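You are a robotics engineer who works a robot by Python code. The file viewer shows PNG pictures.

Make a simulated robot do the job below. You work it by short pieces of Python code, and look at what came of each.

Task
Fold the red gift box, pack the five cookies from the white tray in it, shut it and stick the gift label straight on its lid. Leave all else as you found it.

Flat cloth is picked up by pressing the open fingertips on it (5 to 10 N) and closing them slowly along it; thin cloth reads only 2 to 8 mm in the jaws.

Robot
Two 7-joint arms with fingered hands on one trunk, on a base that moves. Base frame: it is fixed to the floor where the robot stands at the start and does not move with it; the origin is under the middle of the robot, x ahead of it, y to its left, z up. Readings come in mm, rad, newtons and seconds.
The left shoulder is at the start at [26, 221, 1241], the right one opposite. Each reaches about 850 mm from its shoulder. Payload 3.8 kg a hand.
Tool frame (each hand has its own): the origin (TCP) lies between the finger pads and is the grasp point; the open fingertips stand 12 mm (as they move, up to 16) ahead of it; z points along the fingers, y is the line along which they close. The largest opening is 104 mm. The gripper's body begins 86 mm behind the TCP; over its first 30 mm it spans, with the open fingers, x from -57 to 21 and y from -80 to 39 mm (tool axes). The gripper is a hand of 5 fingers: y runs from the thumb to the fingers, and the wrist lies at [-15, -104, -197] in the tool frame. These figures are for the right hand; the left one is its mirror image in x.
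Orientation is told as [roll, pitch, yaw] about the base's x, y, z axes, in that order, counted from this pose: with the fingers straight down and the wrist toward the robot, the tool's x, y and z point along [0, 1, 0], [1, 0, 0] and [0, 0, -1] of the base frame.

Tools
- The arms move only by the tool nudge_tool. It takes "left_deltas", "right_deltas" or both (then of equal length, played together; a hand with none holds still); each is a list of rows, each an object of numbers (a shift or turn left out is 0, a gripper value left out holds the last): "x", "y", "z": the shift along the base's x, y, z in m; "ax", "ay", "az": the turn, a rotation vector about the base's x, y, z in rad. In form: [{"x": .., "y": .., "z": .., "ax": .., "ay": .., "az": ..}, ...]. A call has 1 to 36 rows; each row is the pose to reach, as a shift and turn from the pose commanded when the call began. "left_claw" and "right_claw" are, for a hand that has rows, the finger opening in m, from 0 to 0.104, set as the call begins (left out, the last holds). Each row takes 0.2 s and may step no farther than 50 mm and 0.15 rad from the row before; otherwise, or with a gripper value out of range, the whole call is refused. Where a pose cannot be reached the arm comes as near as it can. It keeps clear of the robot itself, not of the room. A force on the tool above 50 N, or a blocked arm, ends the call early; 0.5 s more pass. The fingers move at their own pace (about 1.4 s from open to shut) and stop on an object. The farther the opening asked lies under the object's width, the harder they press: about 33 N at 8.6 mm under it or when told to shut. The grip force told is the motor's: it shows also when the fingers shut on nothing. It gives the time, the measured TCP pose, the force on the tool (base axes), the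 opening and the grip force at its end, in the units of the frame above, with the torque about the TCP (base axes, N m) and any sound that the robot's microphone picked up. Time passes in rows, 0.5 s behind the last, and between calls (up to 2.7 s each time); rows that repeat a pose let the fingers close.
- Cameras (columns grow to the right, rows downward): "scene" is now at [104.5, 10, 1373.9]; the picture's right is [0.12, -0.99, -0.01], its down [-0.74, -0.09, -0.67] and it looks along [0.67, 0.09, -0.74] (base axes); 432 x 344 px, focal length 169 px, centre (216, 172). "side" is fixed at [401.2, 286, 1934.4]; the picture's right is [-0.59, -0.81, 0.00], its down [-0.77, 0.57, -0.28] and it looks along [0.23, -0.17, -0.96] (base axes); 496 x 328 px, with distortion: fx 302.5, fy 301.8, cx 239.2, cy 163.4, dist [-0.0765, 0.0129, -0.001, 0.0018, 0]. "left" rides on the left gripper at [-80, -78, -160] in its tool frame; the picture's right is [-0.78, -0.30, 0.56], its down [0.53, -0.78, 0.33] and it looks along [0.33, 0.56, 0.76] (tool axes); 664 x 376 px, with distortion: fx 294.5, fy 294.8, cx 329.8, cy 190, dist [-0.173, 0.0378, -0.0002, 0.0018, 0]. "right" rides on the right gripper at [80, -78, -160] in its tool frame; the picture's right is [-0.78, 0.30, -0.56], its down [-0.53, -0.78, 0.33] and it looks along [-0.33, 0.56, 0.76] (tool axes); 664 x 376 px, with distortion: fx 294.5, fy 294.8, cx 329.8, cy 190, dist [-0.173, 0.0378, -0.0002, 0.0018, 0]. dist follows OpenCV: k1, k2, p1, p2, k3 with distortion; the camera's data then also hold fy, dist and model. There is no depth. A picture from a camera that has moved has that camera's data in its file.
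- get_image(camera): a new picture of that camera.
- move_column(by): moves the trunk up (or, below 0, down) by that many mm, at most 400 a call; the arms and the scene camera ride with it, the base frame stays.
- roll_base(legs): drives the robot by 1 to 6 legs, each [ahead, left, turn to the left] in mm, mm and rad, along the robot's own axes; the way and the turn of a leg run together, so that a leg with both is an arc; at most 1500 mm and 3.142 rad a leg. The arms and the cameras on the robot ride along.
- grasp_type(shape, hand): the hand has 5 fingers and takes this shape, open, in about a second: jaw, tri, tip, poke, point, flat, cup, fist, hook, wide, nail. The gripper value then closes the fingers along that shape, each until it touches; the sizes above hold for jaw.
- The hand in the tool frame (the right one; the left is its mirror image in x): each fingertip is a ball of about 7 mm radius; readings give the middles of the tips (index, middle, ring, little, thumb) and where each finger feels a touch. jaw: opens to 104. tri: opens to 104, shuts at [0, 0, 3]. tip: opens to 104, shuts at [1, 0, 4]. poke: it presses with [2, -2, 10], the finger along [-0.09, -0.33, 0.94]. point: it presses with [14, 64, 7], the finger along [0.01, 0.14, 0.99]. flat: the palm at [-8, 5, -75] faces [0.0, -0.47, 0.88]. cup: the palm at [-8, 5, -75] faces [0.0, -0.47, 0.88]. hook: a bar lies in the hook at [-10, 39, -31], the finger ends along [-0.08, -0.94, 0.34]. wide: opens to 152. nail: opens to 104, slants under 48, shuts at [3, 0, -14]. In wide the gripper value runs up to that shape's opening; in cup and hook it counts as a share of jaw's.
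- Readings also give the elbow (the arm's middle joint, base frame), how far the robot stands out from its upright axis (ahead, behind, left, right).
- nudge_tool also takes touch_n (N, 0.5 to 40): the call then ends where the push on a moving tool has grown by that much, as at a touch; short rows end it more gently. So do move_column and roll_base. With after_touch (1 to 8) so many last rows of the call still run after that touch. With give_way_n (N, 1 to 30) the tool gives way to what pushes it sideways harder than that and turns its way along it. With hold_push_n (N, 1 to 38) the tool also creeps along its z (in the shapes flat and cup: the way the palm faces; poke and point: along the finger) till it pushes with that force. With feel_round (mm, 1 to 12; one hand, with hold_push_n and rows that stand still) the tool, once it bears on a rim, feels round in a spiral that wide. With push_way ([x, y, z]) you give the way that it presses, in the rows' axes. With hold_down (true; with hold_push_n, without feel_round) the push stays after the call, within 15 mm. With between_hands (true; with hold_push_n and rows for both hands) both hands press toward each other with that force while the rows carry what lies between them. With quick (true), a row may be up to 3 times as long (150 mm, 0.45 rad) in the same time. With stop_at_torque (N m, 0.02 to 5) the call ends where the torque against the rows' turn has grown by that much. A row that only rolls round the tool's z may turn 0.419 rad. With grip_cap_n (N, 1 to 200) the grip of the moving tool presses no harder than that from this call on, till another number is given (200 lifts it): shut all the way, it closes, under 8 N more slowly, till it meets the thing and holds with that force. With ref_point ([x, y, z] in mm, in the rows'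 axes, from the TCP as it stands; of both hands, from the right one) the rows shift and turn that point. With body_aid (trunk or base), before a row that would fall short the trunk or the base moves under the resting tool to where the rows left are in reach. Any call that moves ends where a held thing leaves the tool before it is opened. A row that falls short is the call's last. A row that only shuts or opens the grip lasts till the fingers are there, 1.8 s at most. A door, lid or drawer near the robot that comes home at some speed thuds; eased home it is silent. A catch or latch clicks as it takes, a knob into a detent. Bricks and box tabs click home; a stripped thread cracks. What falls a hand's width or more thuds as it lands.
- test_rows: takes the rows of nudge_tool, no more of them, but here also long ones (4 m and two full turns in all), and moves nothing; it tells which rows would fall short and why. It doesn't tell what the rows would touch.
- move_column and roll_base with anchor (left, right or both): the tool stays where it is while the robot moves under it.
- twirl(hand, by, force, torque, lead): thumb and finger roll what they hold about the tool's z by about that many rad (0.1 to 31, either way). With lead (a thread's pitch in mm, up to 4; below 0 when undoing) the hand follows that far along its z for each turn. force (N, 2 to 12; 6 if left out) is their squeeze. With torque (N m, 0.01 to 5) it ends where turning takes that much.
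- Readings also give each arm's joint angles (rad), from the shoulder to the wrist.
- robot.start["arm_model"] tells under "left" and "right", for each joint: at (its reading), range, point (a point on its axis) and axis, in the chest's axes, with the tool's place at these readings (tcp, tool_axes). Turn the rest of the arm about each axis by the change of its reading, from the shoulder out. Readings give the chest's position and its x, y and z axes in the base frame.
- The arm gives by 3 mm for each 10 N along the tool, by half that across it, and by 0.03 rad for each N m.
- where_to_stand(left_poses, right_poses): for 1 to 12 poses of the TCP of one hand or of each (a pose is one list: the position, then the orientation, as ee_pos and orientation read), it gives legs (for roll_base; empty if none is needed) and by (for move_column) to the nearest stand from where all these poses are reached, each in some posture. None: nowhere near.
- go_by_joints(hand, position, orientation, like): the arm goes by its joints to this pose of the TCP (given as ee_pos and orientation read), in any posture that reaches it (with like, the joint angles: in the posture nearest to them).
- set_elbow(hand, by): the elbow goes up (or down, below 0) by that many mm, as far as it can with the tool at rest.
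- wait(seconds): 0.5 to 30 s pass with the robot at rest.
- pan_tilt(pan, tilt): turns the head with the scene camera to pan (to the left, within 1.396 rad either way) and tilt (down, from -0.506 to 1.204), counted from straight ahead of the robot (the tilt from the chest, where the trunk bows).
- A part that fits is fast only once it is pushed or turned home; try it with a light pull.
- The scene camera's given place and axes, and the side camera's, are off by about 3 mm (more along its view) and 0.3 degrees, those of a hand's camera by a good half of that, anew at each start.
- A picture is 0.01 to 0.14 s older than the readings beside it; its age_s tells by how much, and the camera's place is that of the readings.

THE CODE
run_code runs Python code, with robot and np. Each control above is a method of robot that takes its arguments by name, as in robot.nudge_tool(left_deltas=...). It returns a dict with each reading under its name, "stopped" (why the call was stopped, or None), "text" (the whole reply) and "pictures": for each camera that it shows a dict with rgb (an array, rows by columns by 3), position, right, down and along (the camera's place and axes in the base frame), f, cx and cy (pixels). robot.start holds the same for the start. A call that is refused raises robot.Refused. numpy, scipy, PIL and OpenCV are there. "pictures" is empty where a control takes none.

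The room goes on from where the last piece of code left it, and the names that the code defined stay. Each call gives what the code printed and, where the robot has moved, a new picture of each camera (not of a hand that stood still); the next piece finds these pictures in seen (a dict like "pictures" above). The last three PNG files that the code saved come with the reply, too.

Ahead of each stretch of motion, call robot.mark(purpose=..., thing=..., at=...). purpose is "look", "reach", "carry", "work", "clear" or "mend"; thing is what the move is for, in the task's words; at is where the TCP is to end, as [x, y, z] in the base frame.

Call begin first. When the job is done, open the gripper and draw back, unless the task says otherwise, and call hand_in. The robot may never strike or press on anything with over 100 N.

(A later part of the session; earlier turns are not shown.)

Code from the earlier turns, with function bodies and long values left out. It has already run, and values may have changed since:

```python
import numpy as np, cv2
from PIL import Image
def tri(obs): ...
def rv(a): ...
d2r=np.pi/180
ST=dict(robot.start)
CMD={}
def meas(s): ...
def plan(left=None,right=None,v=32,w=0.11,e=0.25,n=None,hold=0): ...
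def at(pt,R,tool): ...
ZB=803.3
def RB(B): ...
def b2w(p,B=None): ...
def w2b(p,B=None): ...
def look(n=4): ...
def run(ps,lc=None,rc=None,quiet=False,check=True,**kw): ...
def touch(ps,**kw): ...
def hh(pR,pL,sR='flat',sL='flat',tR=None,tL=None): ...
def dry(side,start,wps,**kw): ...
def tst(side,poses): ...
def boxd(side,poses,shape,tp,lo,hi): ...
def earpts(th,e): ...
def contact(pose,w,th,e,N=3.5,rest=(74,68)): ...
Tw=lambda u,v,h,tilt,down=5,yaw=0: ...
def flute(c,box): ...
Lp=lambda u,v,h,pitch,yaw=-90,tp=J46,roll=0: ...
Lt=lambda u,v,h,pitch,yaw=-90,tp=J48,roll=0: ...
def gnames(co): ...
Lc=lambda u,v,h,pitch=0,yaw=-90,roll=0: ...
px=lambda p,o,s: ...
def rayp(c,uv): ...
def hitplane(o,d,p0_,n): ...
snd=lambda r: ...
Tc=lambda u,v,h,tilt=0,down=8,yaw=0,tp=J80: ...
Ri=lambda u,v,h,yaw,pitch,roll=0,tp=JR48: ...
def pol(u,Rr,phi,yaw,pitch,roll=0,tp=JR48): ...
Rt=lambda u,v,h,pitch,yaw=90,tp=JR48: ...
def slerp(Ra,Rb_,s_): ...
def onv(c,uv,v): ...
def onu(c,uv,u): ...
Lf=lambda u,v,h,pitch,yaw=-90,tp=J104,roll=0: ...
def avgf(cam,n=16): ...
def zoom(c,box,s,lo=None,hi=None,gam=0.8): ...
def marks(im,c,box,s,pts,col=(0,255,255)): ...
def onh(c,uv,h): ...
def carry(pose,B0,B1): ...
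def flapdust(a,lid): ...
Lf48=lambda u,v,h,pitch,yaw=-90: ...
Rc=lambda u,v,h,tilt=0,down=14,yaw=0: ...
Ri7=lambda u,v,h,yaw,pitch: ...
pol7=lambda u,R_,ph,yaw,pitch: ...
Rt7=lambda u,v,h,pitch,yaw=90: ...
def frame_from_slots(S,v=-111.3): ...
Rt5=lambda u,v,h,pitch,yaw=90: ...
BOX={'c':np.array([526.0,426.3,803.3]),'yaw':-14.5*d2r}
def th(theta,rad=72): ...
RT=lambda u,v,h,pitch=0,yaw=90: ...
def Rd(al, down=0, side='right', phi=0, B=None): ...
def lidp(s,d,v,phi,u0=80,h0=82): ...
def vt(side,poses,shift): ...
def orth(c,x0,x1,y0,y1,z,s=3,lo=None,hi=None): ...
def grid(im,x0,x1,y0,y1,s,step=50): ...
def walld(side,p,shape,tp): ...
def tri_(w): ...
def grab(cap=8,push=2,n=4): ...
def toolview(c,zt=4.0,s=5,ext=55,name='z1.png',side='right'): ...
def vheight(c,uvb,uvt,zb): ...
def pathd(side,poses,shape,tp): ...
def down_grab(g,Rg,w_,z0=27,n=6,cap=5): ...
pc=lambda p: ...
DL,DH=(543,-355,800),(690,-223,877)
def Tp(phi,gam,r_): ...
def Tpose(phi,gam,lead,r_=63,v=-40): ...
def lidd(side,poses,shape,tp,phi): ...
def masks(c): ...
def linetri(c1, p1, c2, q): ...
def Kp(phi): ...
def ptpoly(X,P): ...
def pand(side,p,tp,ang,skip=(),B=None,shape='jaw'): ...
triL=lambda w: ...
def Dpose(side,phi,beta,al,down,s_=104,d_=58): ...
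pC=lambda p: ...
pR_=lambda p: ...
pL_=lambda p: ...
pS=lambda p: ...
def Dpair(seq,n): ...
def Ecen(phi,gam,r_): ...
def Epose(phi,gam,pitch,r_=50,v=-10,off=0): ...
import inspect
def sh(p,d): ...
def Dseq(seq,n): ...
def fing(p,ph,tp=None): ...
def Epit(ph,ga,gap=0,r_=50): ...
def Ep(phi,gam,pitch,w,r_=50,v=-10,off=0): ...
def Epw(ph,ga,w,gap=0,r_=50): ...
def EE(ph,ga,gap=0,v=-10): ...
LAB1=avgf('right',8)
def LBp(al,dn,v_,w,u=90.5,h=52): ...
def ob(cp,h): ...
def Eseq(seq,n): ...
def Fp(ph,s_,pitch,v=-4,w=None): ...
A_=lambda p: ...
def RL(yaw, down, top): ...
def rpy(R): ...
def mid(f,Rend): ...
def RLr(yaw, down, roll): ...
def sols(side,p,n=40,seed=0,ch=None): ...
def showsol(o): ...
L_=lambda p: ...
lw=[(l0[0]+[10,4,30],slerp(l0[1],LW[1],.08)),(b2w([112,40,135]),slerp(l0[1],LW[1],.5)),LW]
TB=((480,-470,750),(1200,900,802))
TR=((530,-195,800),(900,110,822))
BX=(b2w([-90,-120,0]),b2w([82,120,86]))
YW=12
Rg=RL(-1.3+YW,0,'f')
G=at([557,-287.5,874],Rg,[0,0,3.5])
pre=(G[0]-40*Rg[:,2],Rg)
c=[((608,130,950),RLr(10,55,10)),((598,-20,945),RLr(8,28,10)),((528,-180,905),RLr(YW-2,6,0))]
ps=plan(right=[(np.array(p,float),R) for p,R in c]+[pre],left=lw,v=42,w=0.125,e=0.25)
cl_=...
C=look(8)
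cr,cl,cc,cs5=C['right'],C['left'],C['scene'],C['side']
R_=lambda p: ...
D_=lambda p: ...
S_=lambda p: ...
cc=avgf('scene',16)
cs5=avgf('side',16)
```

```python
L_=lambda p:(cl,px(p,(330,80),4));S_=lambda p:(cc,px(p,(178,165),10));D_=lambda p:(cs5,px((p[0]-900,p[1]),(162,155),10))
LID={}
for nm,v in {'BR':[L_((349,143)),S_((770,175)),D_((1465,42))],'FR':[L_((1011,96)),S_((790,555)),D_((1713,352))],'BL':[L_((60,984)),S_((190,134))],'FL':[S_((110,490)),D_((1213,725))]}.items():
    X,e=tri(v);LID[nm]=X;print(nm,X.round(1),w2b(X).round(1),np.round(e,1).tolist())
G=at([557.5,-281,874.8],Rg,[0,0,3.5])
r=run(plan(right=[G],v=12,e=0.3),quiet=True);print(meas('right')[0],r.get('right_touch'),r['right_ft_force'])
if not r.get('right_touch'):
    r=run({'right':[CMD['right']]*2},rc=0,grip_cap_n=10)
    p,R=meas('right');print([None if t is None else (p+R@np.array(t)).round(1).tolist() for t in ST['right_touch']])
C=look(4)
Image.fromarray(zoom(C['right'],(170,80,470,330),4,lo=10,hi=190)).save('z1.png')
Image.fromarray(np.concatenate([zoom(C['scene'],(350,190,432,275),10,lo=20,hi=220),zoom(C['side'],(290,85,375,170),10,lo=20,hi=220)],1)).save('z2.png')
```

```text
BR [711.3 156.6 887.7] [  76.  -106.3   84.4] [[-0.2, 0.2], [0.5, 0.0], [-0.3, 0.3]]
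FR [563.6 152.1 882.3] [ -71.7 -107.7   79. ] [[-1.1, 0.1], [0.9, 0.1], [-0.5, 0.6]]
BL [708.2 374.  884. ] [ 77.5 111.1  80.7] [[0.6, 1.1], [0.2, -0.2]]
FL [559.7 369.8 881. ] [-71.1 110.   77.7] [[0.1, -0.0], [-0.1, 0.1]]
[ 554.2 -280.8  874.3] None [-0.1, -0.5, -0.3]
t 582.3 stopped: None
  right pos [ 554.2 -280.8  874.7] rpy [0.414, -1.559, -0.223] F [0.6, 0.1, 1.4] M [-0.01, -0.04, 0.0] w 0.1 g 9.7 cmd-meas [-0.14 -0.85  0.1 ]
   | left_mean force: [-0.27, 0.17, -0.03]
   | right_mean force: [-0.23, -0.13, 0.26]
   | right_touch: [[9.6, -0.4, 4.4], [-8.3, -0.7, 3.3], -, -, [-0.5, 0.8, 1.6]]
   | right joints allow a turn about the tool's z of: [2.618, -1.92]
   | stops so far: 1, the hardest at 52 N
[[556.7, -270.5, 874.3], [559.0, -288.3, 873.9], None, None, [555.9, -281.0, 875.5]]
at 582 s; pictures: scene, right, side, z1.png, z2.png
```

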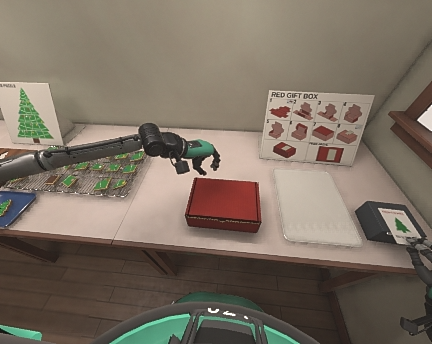

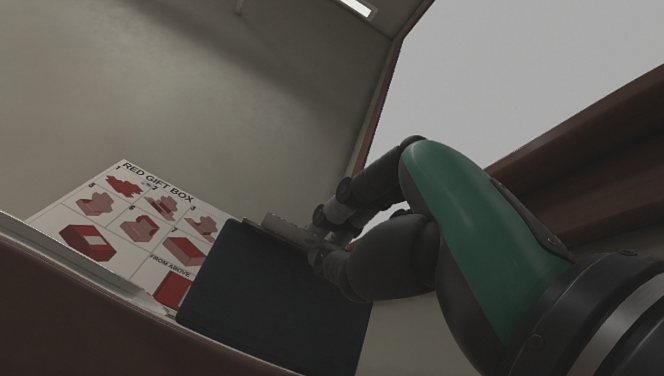

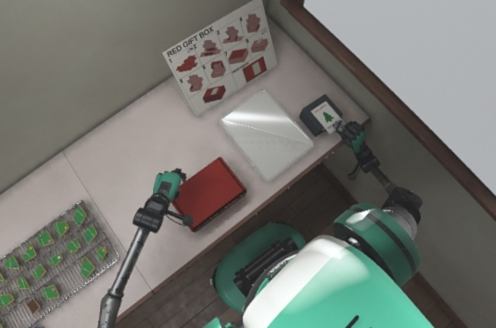

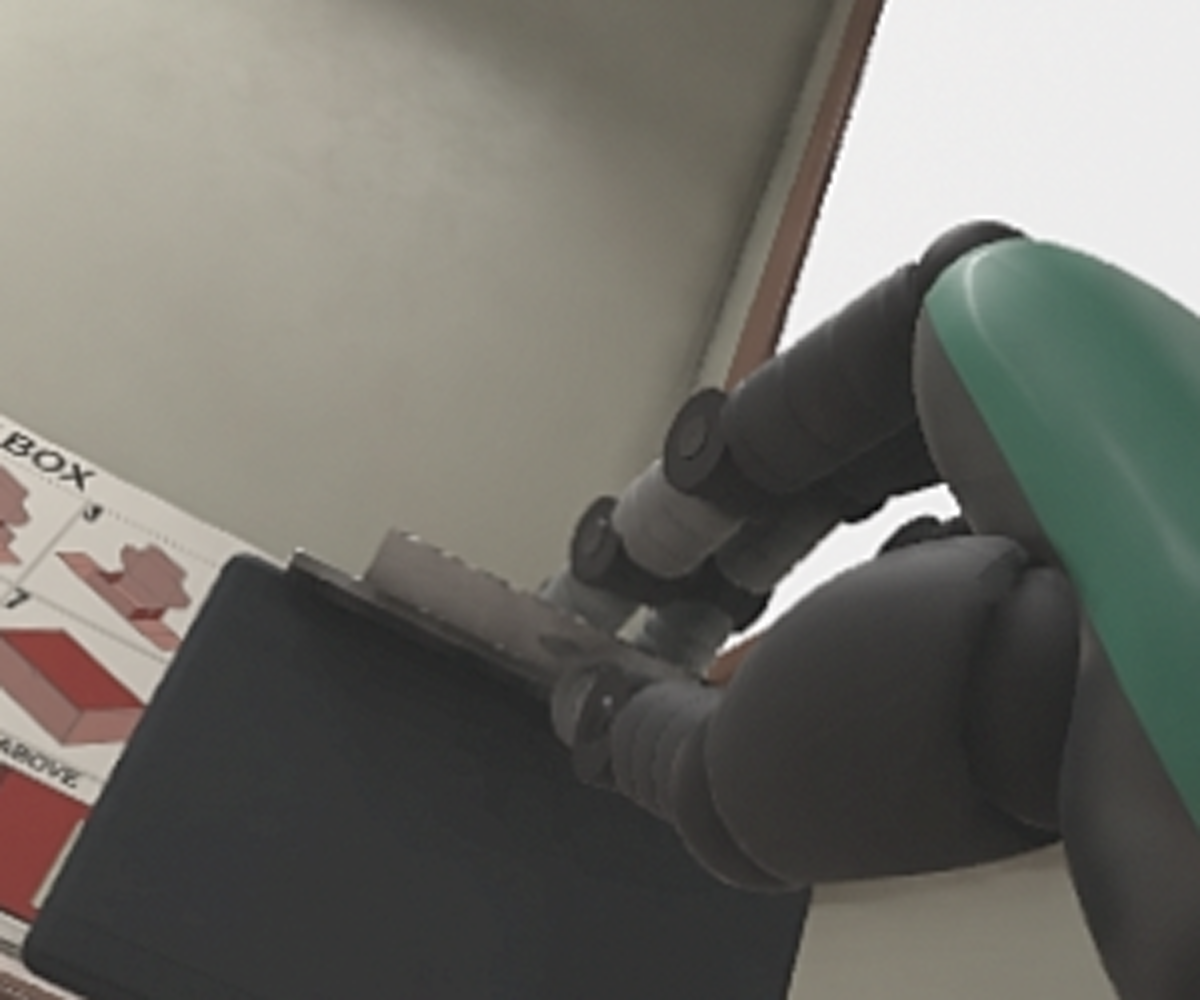

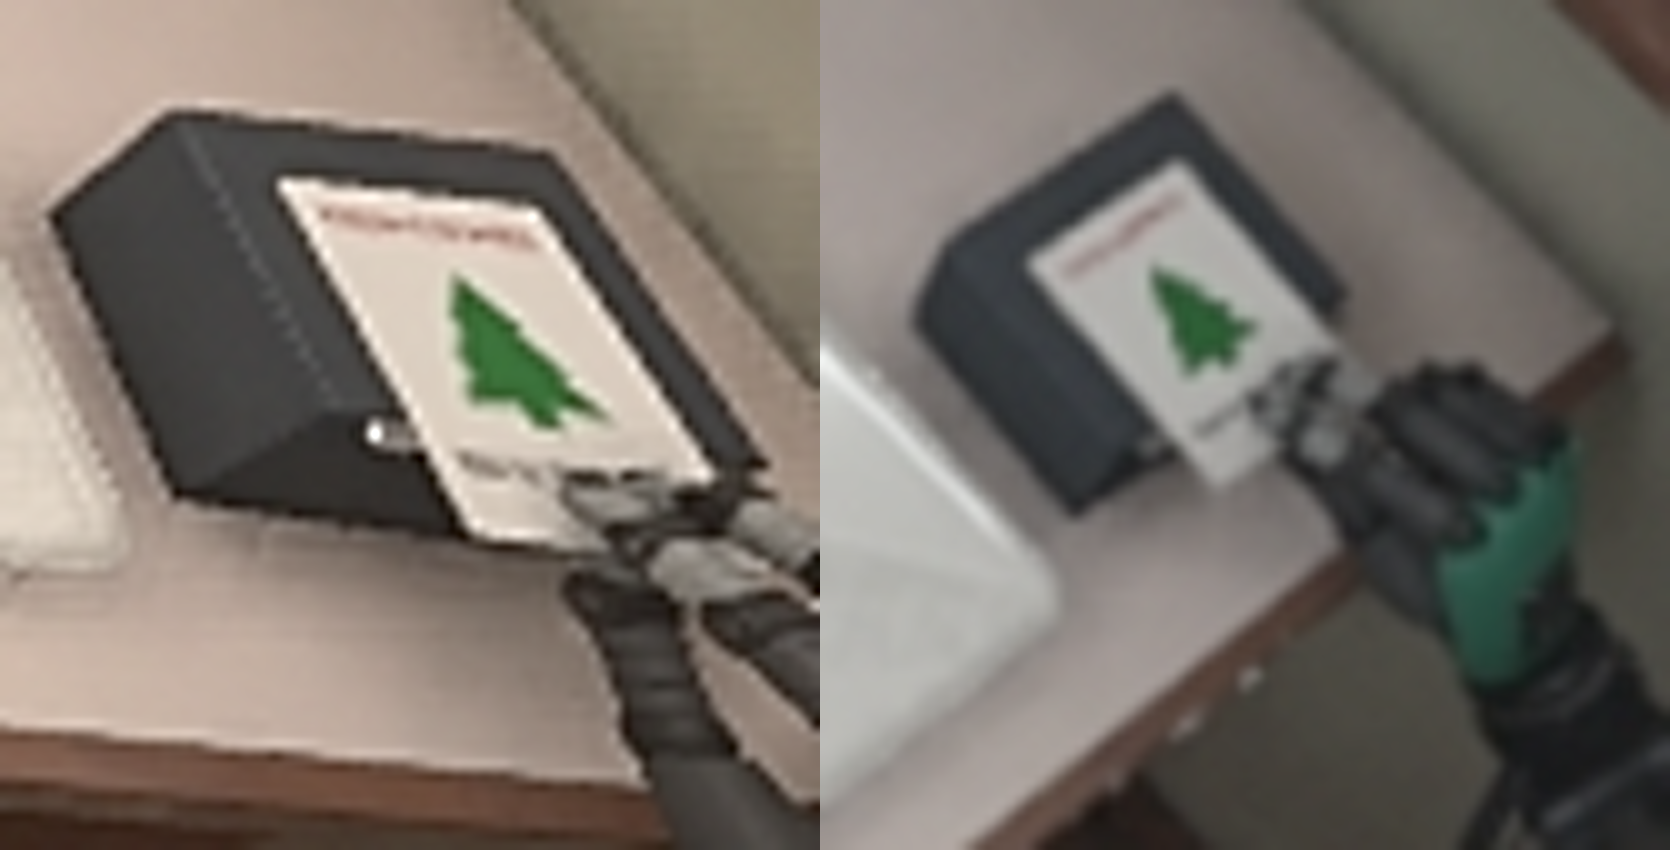

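```python
GR=meas('right');g0=CMD['right']
ps={'right':[(g0[0]+np.array(d,float),g0[1]) for d in[(-1.5,0,2),(-4,0,5),(-7,0,9),(-10,0,14),(-12,0,19)]]}
robot.mark(purpose='carry',thing='gift label',at=b2w([-52,-20,116]).tolist())
print(touch(ps,touch_n=5))
C=look(4)
Image.fromarray(zoom(C['right'],(130,80,430,330),4,lo=10,hi=190)).save('z1.png')
Image.fromarray(np.concatenate([zoom(C['scene'],(350,190,432,275),10,lo=20,hi=220),zoom(C['side'],(290,85,375,170),10,lo=20,hi=220)],1)).save('z2.png')
```

```text
t 583.4 stopped: stopped in row 3 (right hand): the force on the tool changed by as much as was asked; the commanded pose now lies on the row's line, as far along as the tool got
  right pos [ 551.1 -281.   877.4] rpy [0.438, -1.558, -0.25] F [0.1, -0.4, 0.1] M [0.03, -0.02, 0.01] w 0.1 g 10.3 cmd-meas [0. 0. 0.]
   | right_touch: [[9.2, 0.1, 3.4], [-9.3, -0.2, 3.9], -, -, [0.4, -0.4, 3.4]]
   | right joints allow a turn about the tool's z of: [2.618, -3.316]
   | stops so far: 1, the hardest at 52 N
   | stopped in row 3 (right hand): the force on the tool changed by as much as was asked; the commanded pose now lies on the row's line, as far along as the tool got
True
at 583 s; pictures: scene, side, z1.png, z2.png
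```

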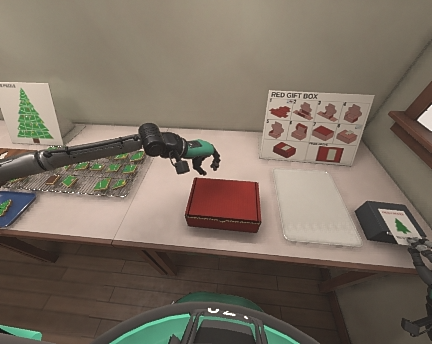

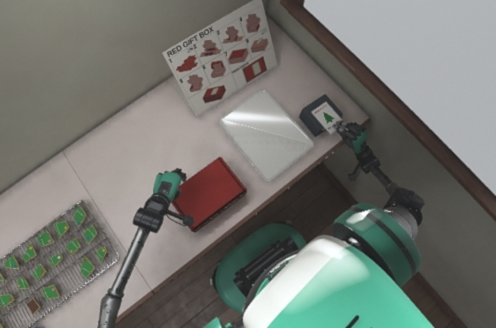

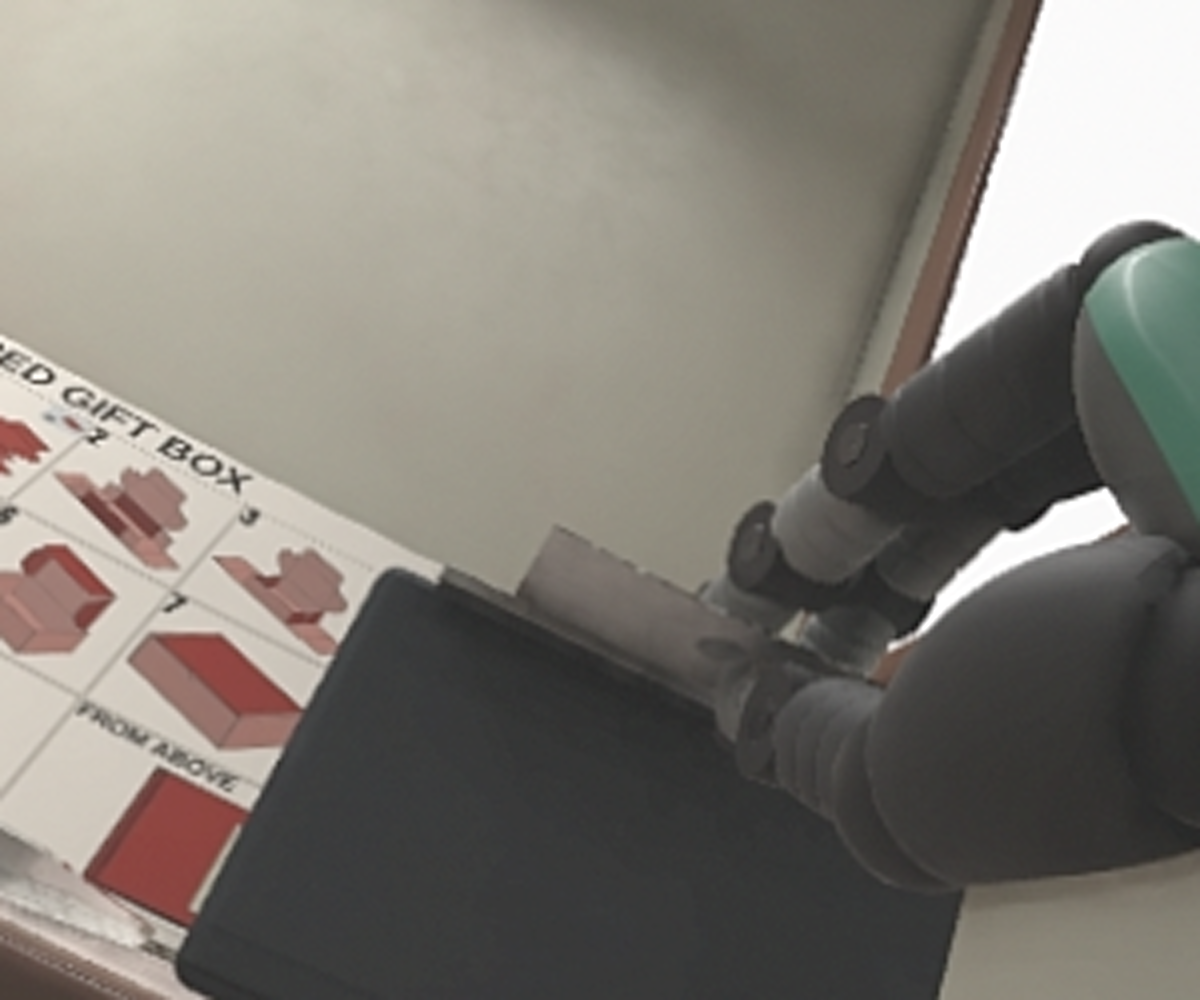

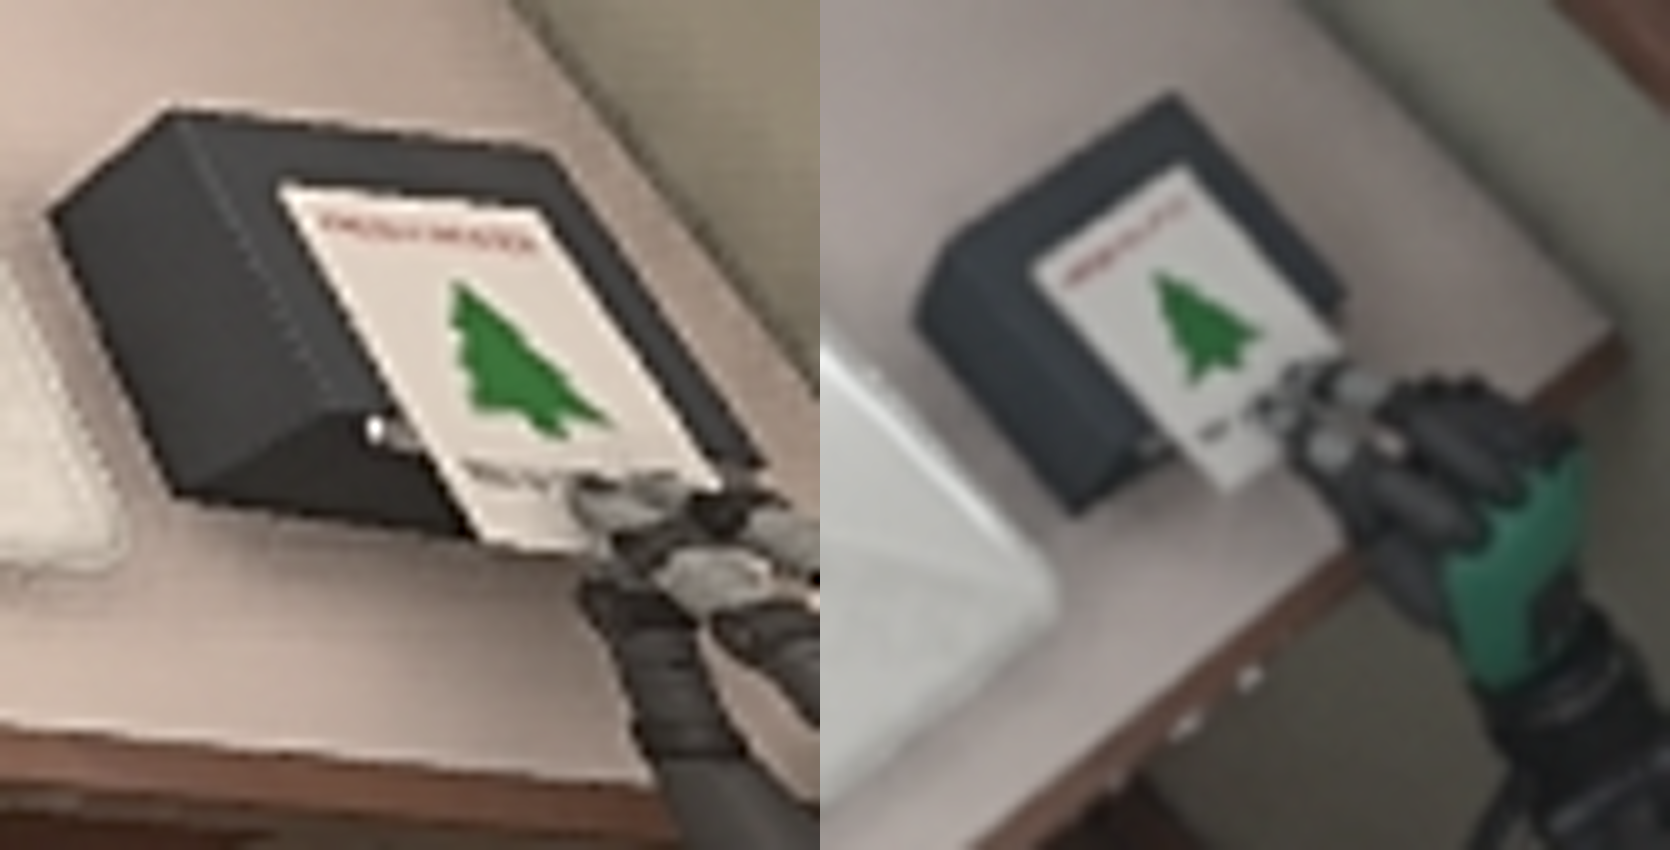

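```python
g0=CMD['right']
ps={'right':[(g0[0]+np.array(d,float),g0[1]) for d in[(-1,0,5),(-2,0,16),(-2,1,30),(0,4,45),(3,10,58)]]}
r=run(ps)
C=look(8)
Image.fromarray(zoom(C['right'],(130,130,430,376),4,lo=10,hi=190)).save('z1.png')
Image.fromarray(np.concatenate([zoom(C['scene'],(350,180,432,265),10,lo=20,hi=220),zoom(C['side'],(290,80,375,165),10,lo=20,hi=220)],1)).save('z2.png')
```

```text
t 584.9 stopped: None
  right pos [ 554.2 -269.5  935.2] rpy [0.334, -1.558, -0.143] F [0.2, -0.9, 0.9] M [0.02, -0.01, -0.01] w 0.1 g 10.0 cmd-meas [-0.1 -1.5  0.2]
   | right_touch: [[8.5, -1.4, 4.2], [-8.4, -0.7, 2.8], -, -, [0.0, -1.0, 2.9]]
   | right joints allow a turn about the tool's z of: [2.269, -6.283]
   | stops so far: 1, the hardest at 52 N
at 585 s; pictures: scene, right, side, z1.png, z2.png
```

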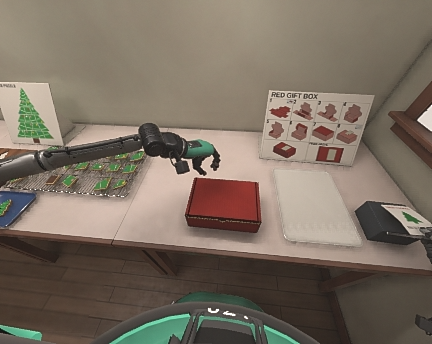

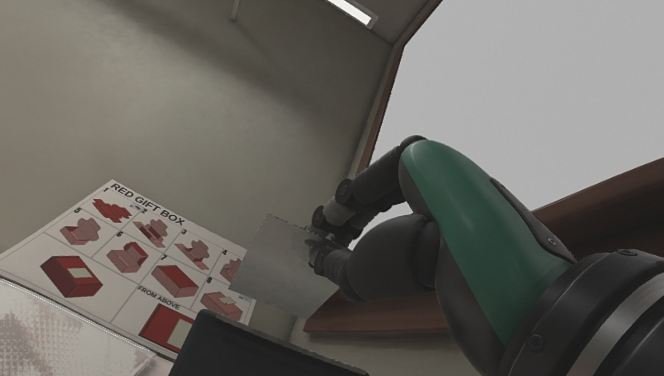

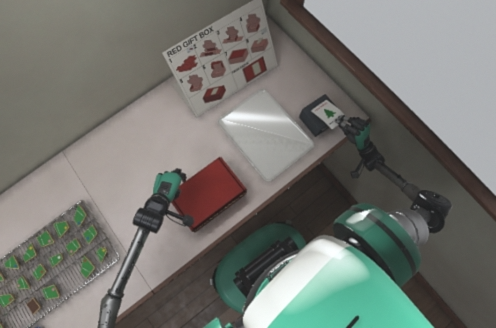

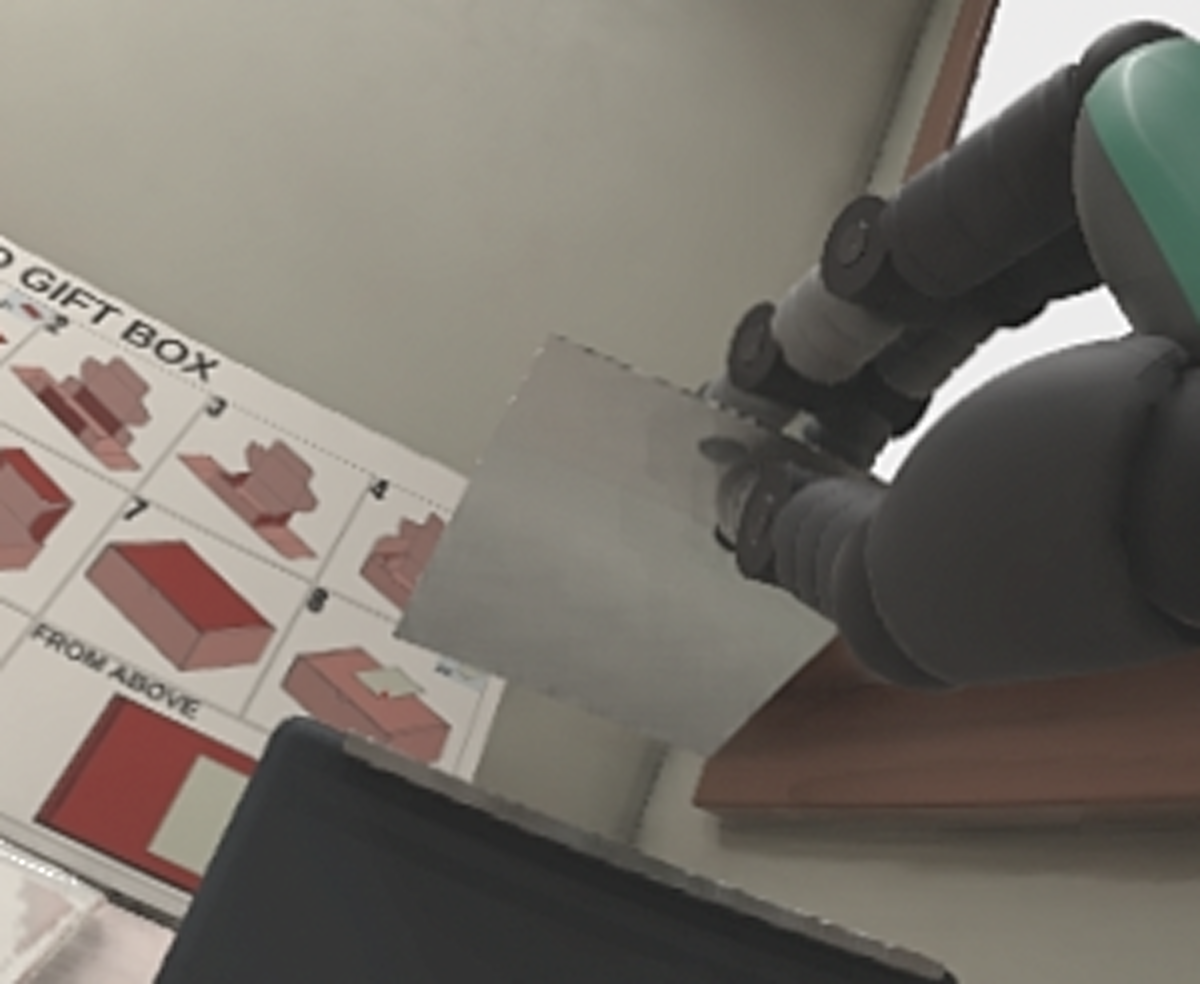

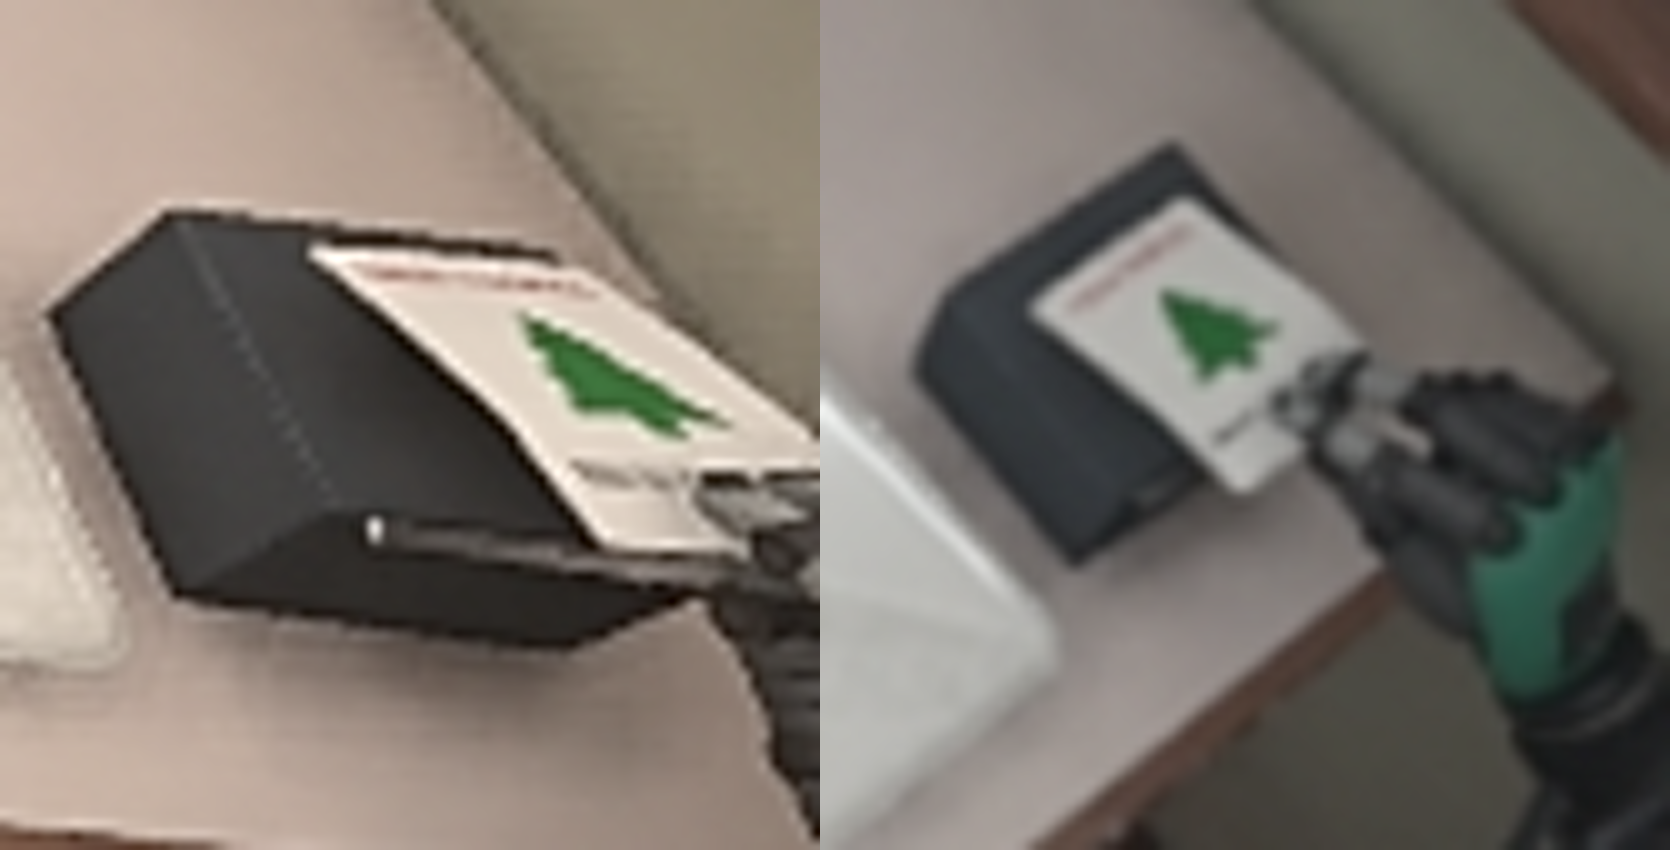

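```python
cr,cc,cs5=C['right'],C['scene'],C['side']
R_=lambda p:(cr,px(p,(130,130),4));D_=lambda p:(cs5,px((p[0]-820,p[1]),(290,80),10));S_=lambda p:(cc,px(p,(350,180),10))
p,R=meas('right')
for nm,v in {'FL':[R_((395,637)),S_((308,250)),D_((1030,308))],'FR':[R_((710,757)),S_((588,270)),D_((1190,195))],'NL':[R_((553,333)),S_((600,548)),D_((1237,497))]}.items():
    for vv in(v,v[:2]):
        X,e=tri(vv);print(nm,X.round(1),(X-p).round(1),np.round(e,1).tolist())
print(ST['right_elbow'],ST['right_joint angles'],ST['stands out'])
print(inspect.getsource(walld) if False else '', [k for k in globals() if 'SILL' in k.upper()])
X,e=tri([R_((697,803)),(cc,(388,115))]);print('sill corner',X,e)
```

```text
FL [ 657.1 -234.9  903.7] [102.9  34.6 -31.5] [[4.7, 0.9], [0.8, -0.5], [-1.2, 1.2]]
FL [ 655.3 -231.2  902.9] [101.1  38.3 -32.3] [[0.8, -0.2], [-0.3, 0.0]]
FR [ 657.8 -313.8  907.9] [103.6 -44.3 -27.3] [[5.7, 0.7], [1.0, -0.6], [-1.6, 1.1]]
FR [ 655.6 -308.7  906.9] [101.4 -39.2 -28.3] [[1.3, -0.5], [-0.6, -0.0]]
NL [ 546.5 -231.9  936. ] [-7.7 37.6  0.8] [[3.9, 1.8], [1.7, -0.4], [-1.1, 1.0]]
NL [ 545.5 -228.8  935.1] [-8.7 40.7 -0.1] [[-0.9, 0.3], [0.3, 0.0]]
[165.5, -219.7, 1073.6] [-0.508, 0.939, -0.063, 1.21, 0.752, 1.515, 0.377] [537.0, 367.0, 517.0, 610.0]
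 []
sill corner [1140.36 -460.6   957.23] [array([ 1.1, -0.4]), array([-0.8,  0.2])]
at 585 s; pictures: none, as the robot has not moved
```

```python
BOX['c'][:2]=b2w([0,1.8,0])[:2];BOX['yaw']=1.3*d2r
p,R=meas('right')
farT=R.T@np.array([101.3,-0.5,-30.3]);dirT=R.T@np.array([np.cos(-1.1*d2r),np.sin(-1.1*d2r),0]);upT=R.T@np.array([0,0,1.])
Fl=np.array([dirT,np.cross(upT,dirT),upT]).T   # label frame in tool axes
def Lab(u,v,h,tilt,yaw=0,rol=0):
    Rw=RB(BOX)@rv([0,0,yaw*d2r])@rv([0,tilt*d2r,0])@rv([rol*d2r,0,0])@Fl.T
    return at(b2w([u,v,h]),Rw,farT)
for tl in(4,8,12):
    P_=Lab(58,-20,83,tl,0,1.5);hov=Lab(58,-20,95,tl,0,1.5)
    ws=[(np.array([572,-120,950.]),slerp(CMD['right'][1],P_[1],.3)),(np.array([592,90,958.]),slerp(CMD['right'][1],P_[1],.8)),(hov[0]+[0,-45,12],P_[1]),hov]
    pa=plan(right=ws,v=42,e=0.3)['right']
    low_=(P_[0]-[0,0,10],P_[1]);back=(P_[0]-25*P_[1][:,2]+[0,0,-3],P_[1])
    print(tl,w2b(P_[0]).round(),len(pa),tst('right',pa+[P_,low_,back]),pand('right',P_,tri_(1),{}),pand('right',low_,tri_(1),{}),hh(P_,CMD['left'],'jaw','jaw',tri_(1),triL(22))[0])
```

```text
4 [-41. -22. 120.] 15 ok {'lid': (7, 63), 'tuck': (7, 63), 'front': (3, 63), 'table': (-10, 0)} {'lid': (-3, 65), 'tuck': (-3, 65), 'front': (-7, 63), 'table': (-20, 0)} 99
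8 [-38. -22. 127.] 15 ok {'lid': (15, 63), 'tuck': (15, 63), 'front': (13, 63), 'table': (11, 0)} {'lid': (6, 63), 'tuck': (6, 63), 'front': (3, 63), 'table': (1, 0)} 95
12 [-35. -22. 134.] 15 ok {'lid': (24, 63), 'tuck': (24, 63), 'front': (23, 63)} {'lid': (14, 63), 'tuck': (14, 63), 'front': (13, 63), 'table': (22, 0)} 91
at 585 s; pictures: scene, side
```

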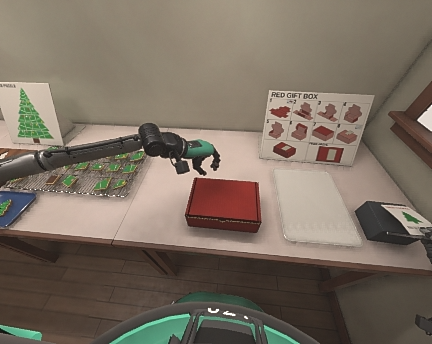

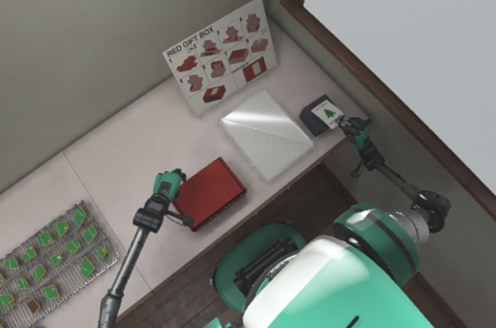

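```python
TL=8
P_=Lab(58,-20,83,TL,0,1.5);hov=Lab(58,-20,95,TL,0,1.5)
ws=[(np.array([572,-120,958.]),slerp(CMD['right'][1],P_[1],.3)),(np.array([592,90,965.]),slerp(CMD['right'][1],P_[1],.8)),(hov[0]+[0,-45,14],P_[1]),hov]
ps=plan(right=ws,v=40,e=0.35)
print([round(float((q[0]+q[1]@farT)[2]-ZB)) for q in ps['right']],boxd('right',ps['right'],'jaw',tri_(1),*TB),boxd('right',ps['right'],'jaw',tri_(1),*BX))
r=run(ps)
C=look(8)
Image.fromarray(zoom(C['left'],(330,60,664,376),4,lo=20,hi=190)).save('z1.png')
Image.fromarray(np.concatenate([zoom(C['scene'],(178,165,268,240),10,lo=20,hi=220),zoom(C['side'],(162,155,252,230),10,lo=20,hi=220)],1)).save('z2.png')
Image.fromarray(zoom(C['right'],(100,130,430,376),4,lo=10,hi=160)).save('z3.png')
```

```text
[104, 107, 111, 115, 118, 120, 121, 122, 122, 121, 120, 118, 115, 111, 106, 100, 95] 61 23
t 588.9 stopped: None
  right pos [594.2 238.7 941.3] rpy [0.408, -1.423, -0.18] F [-0.9, -0.6, 0.6] M [0.01, -0.03, -0.03] w 0.1 g 10.0 cmd-meas [1.25 1.28 1.05]
   | right_touch: [[9.3, -1.5, 2.4], [-8.8, -0.3, 3.3], -, -, [-0.1, -1.0, 2.7]]
   | right joints allow a turn about the tool's z of: [0.175, -4.538]
   | stops so far: 1, the hardest at 52 N
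at 589 s; pictures: scene, right, side, z1.png, z2.png, z3.png
```

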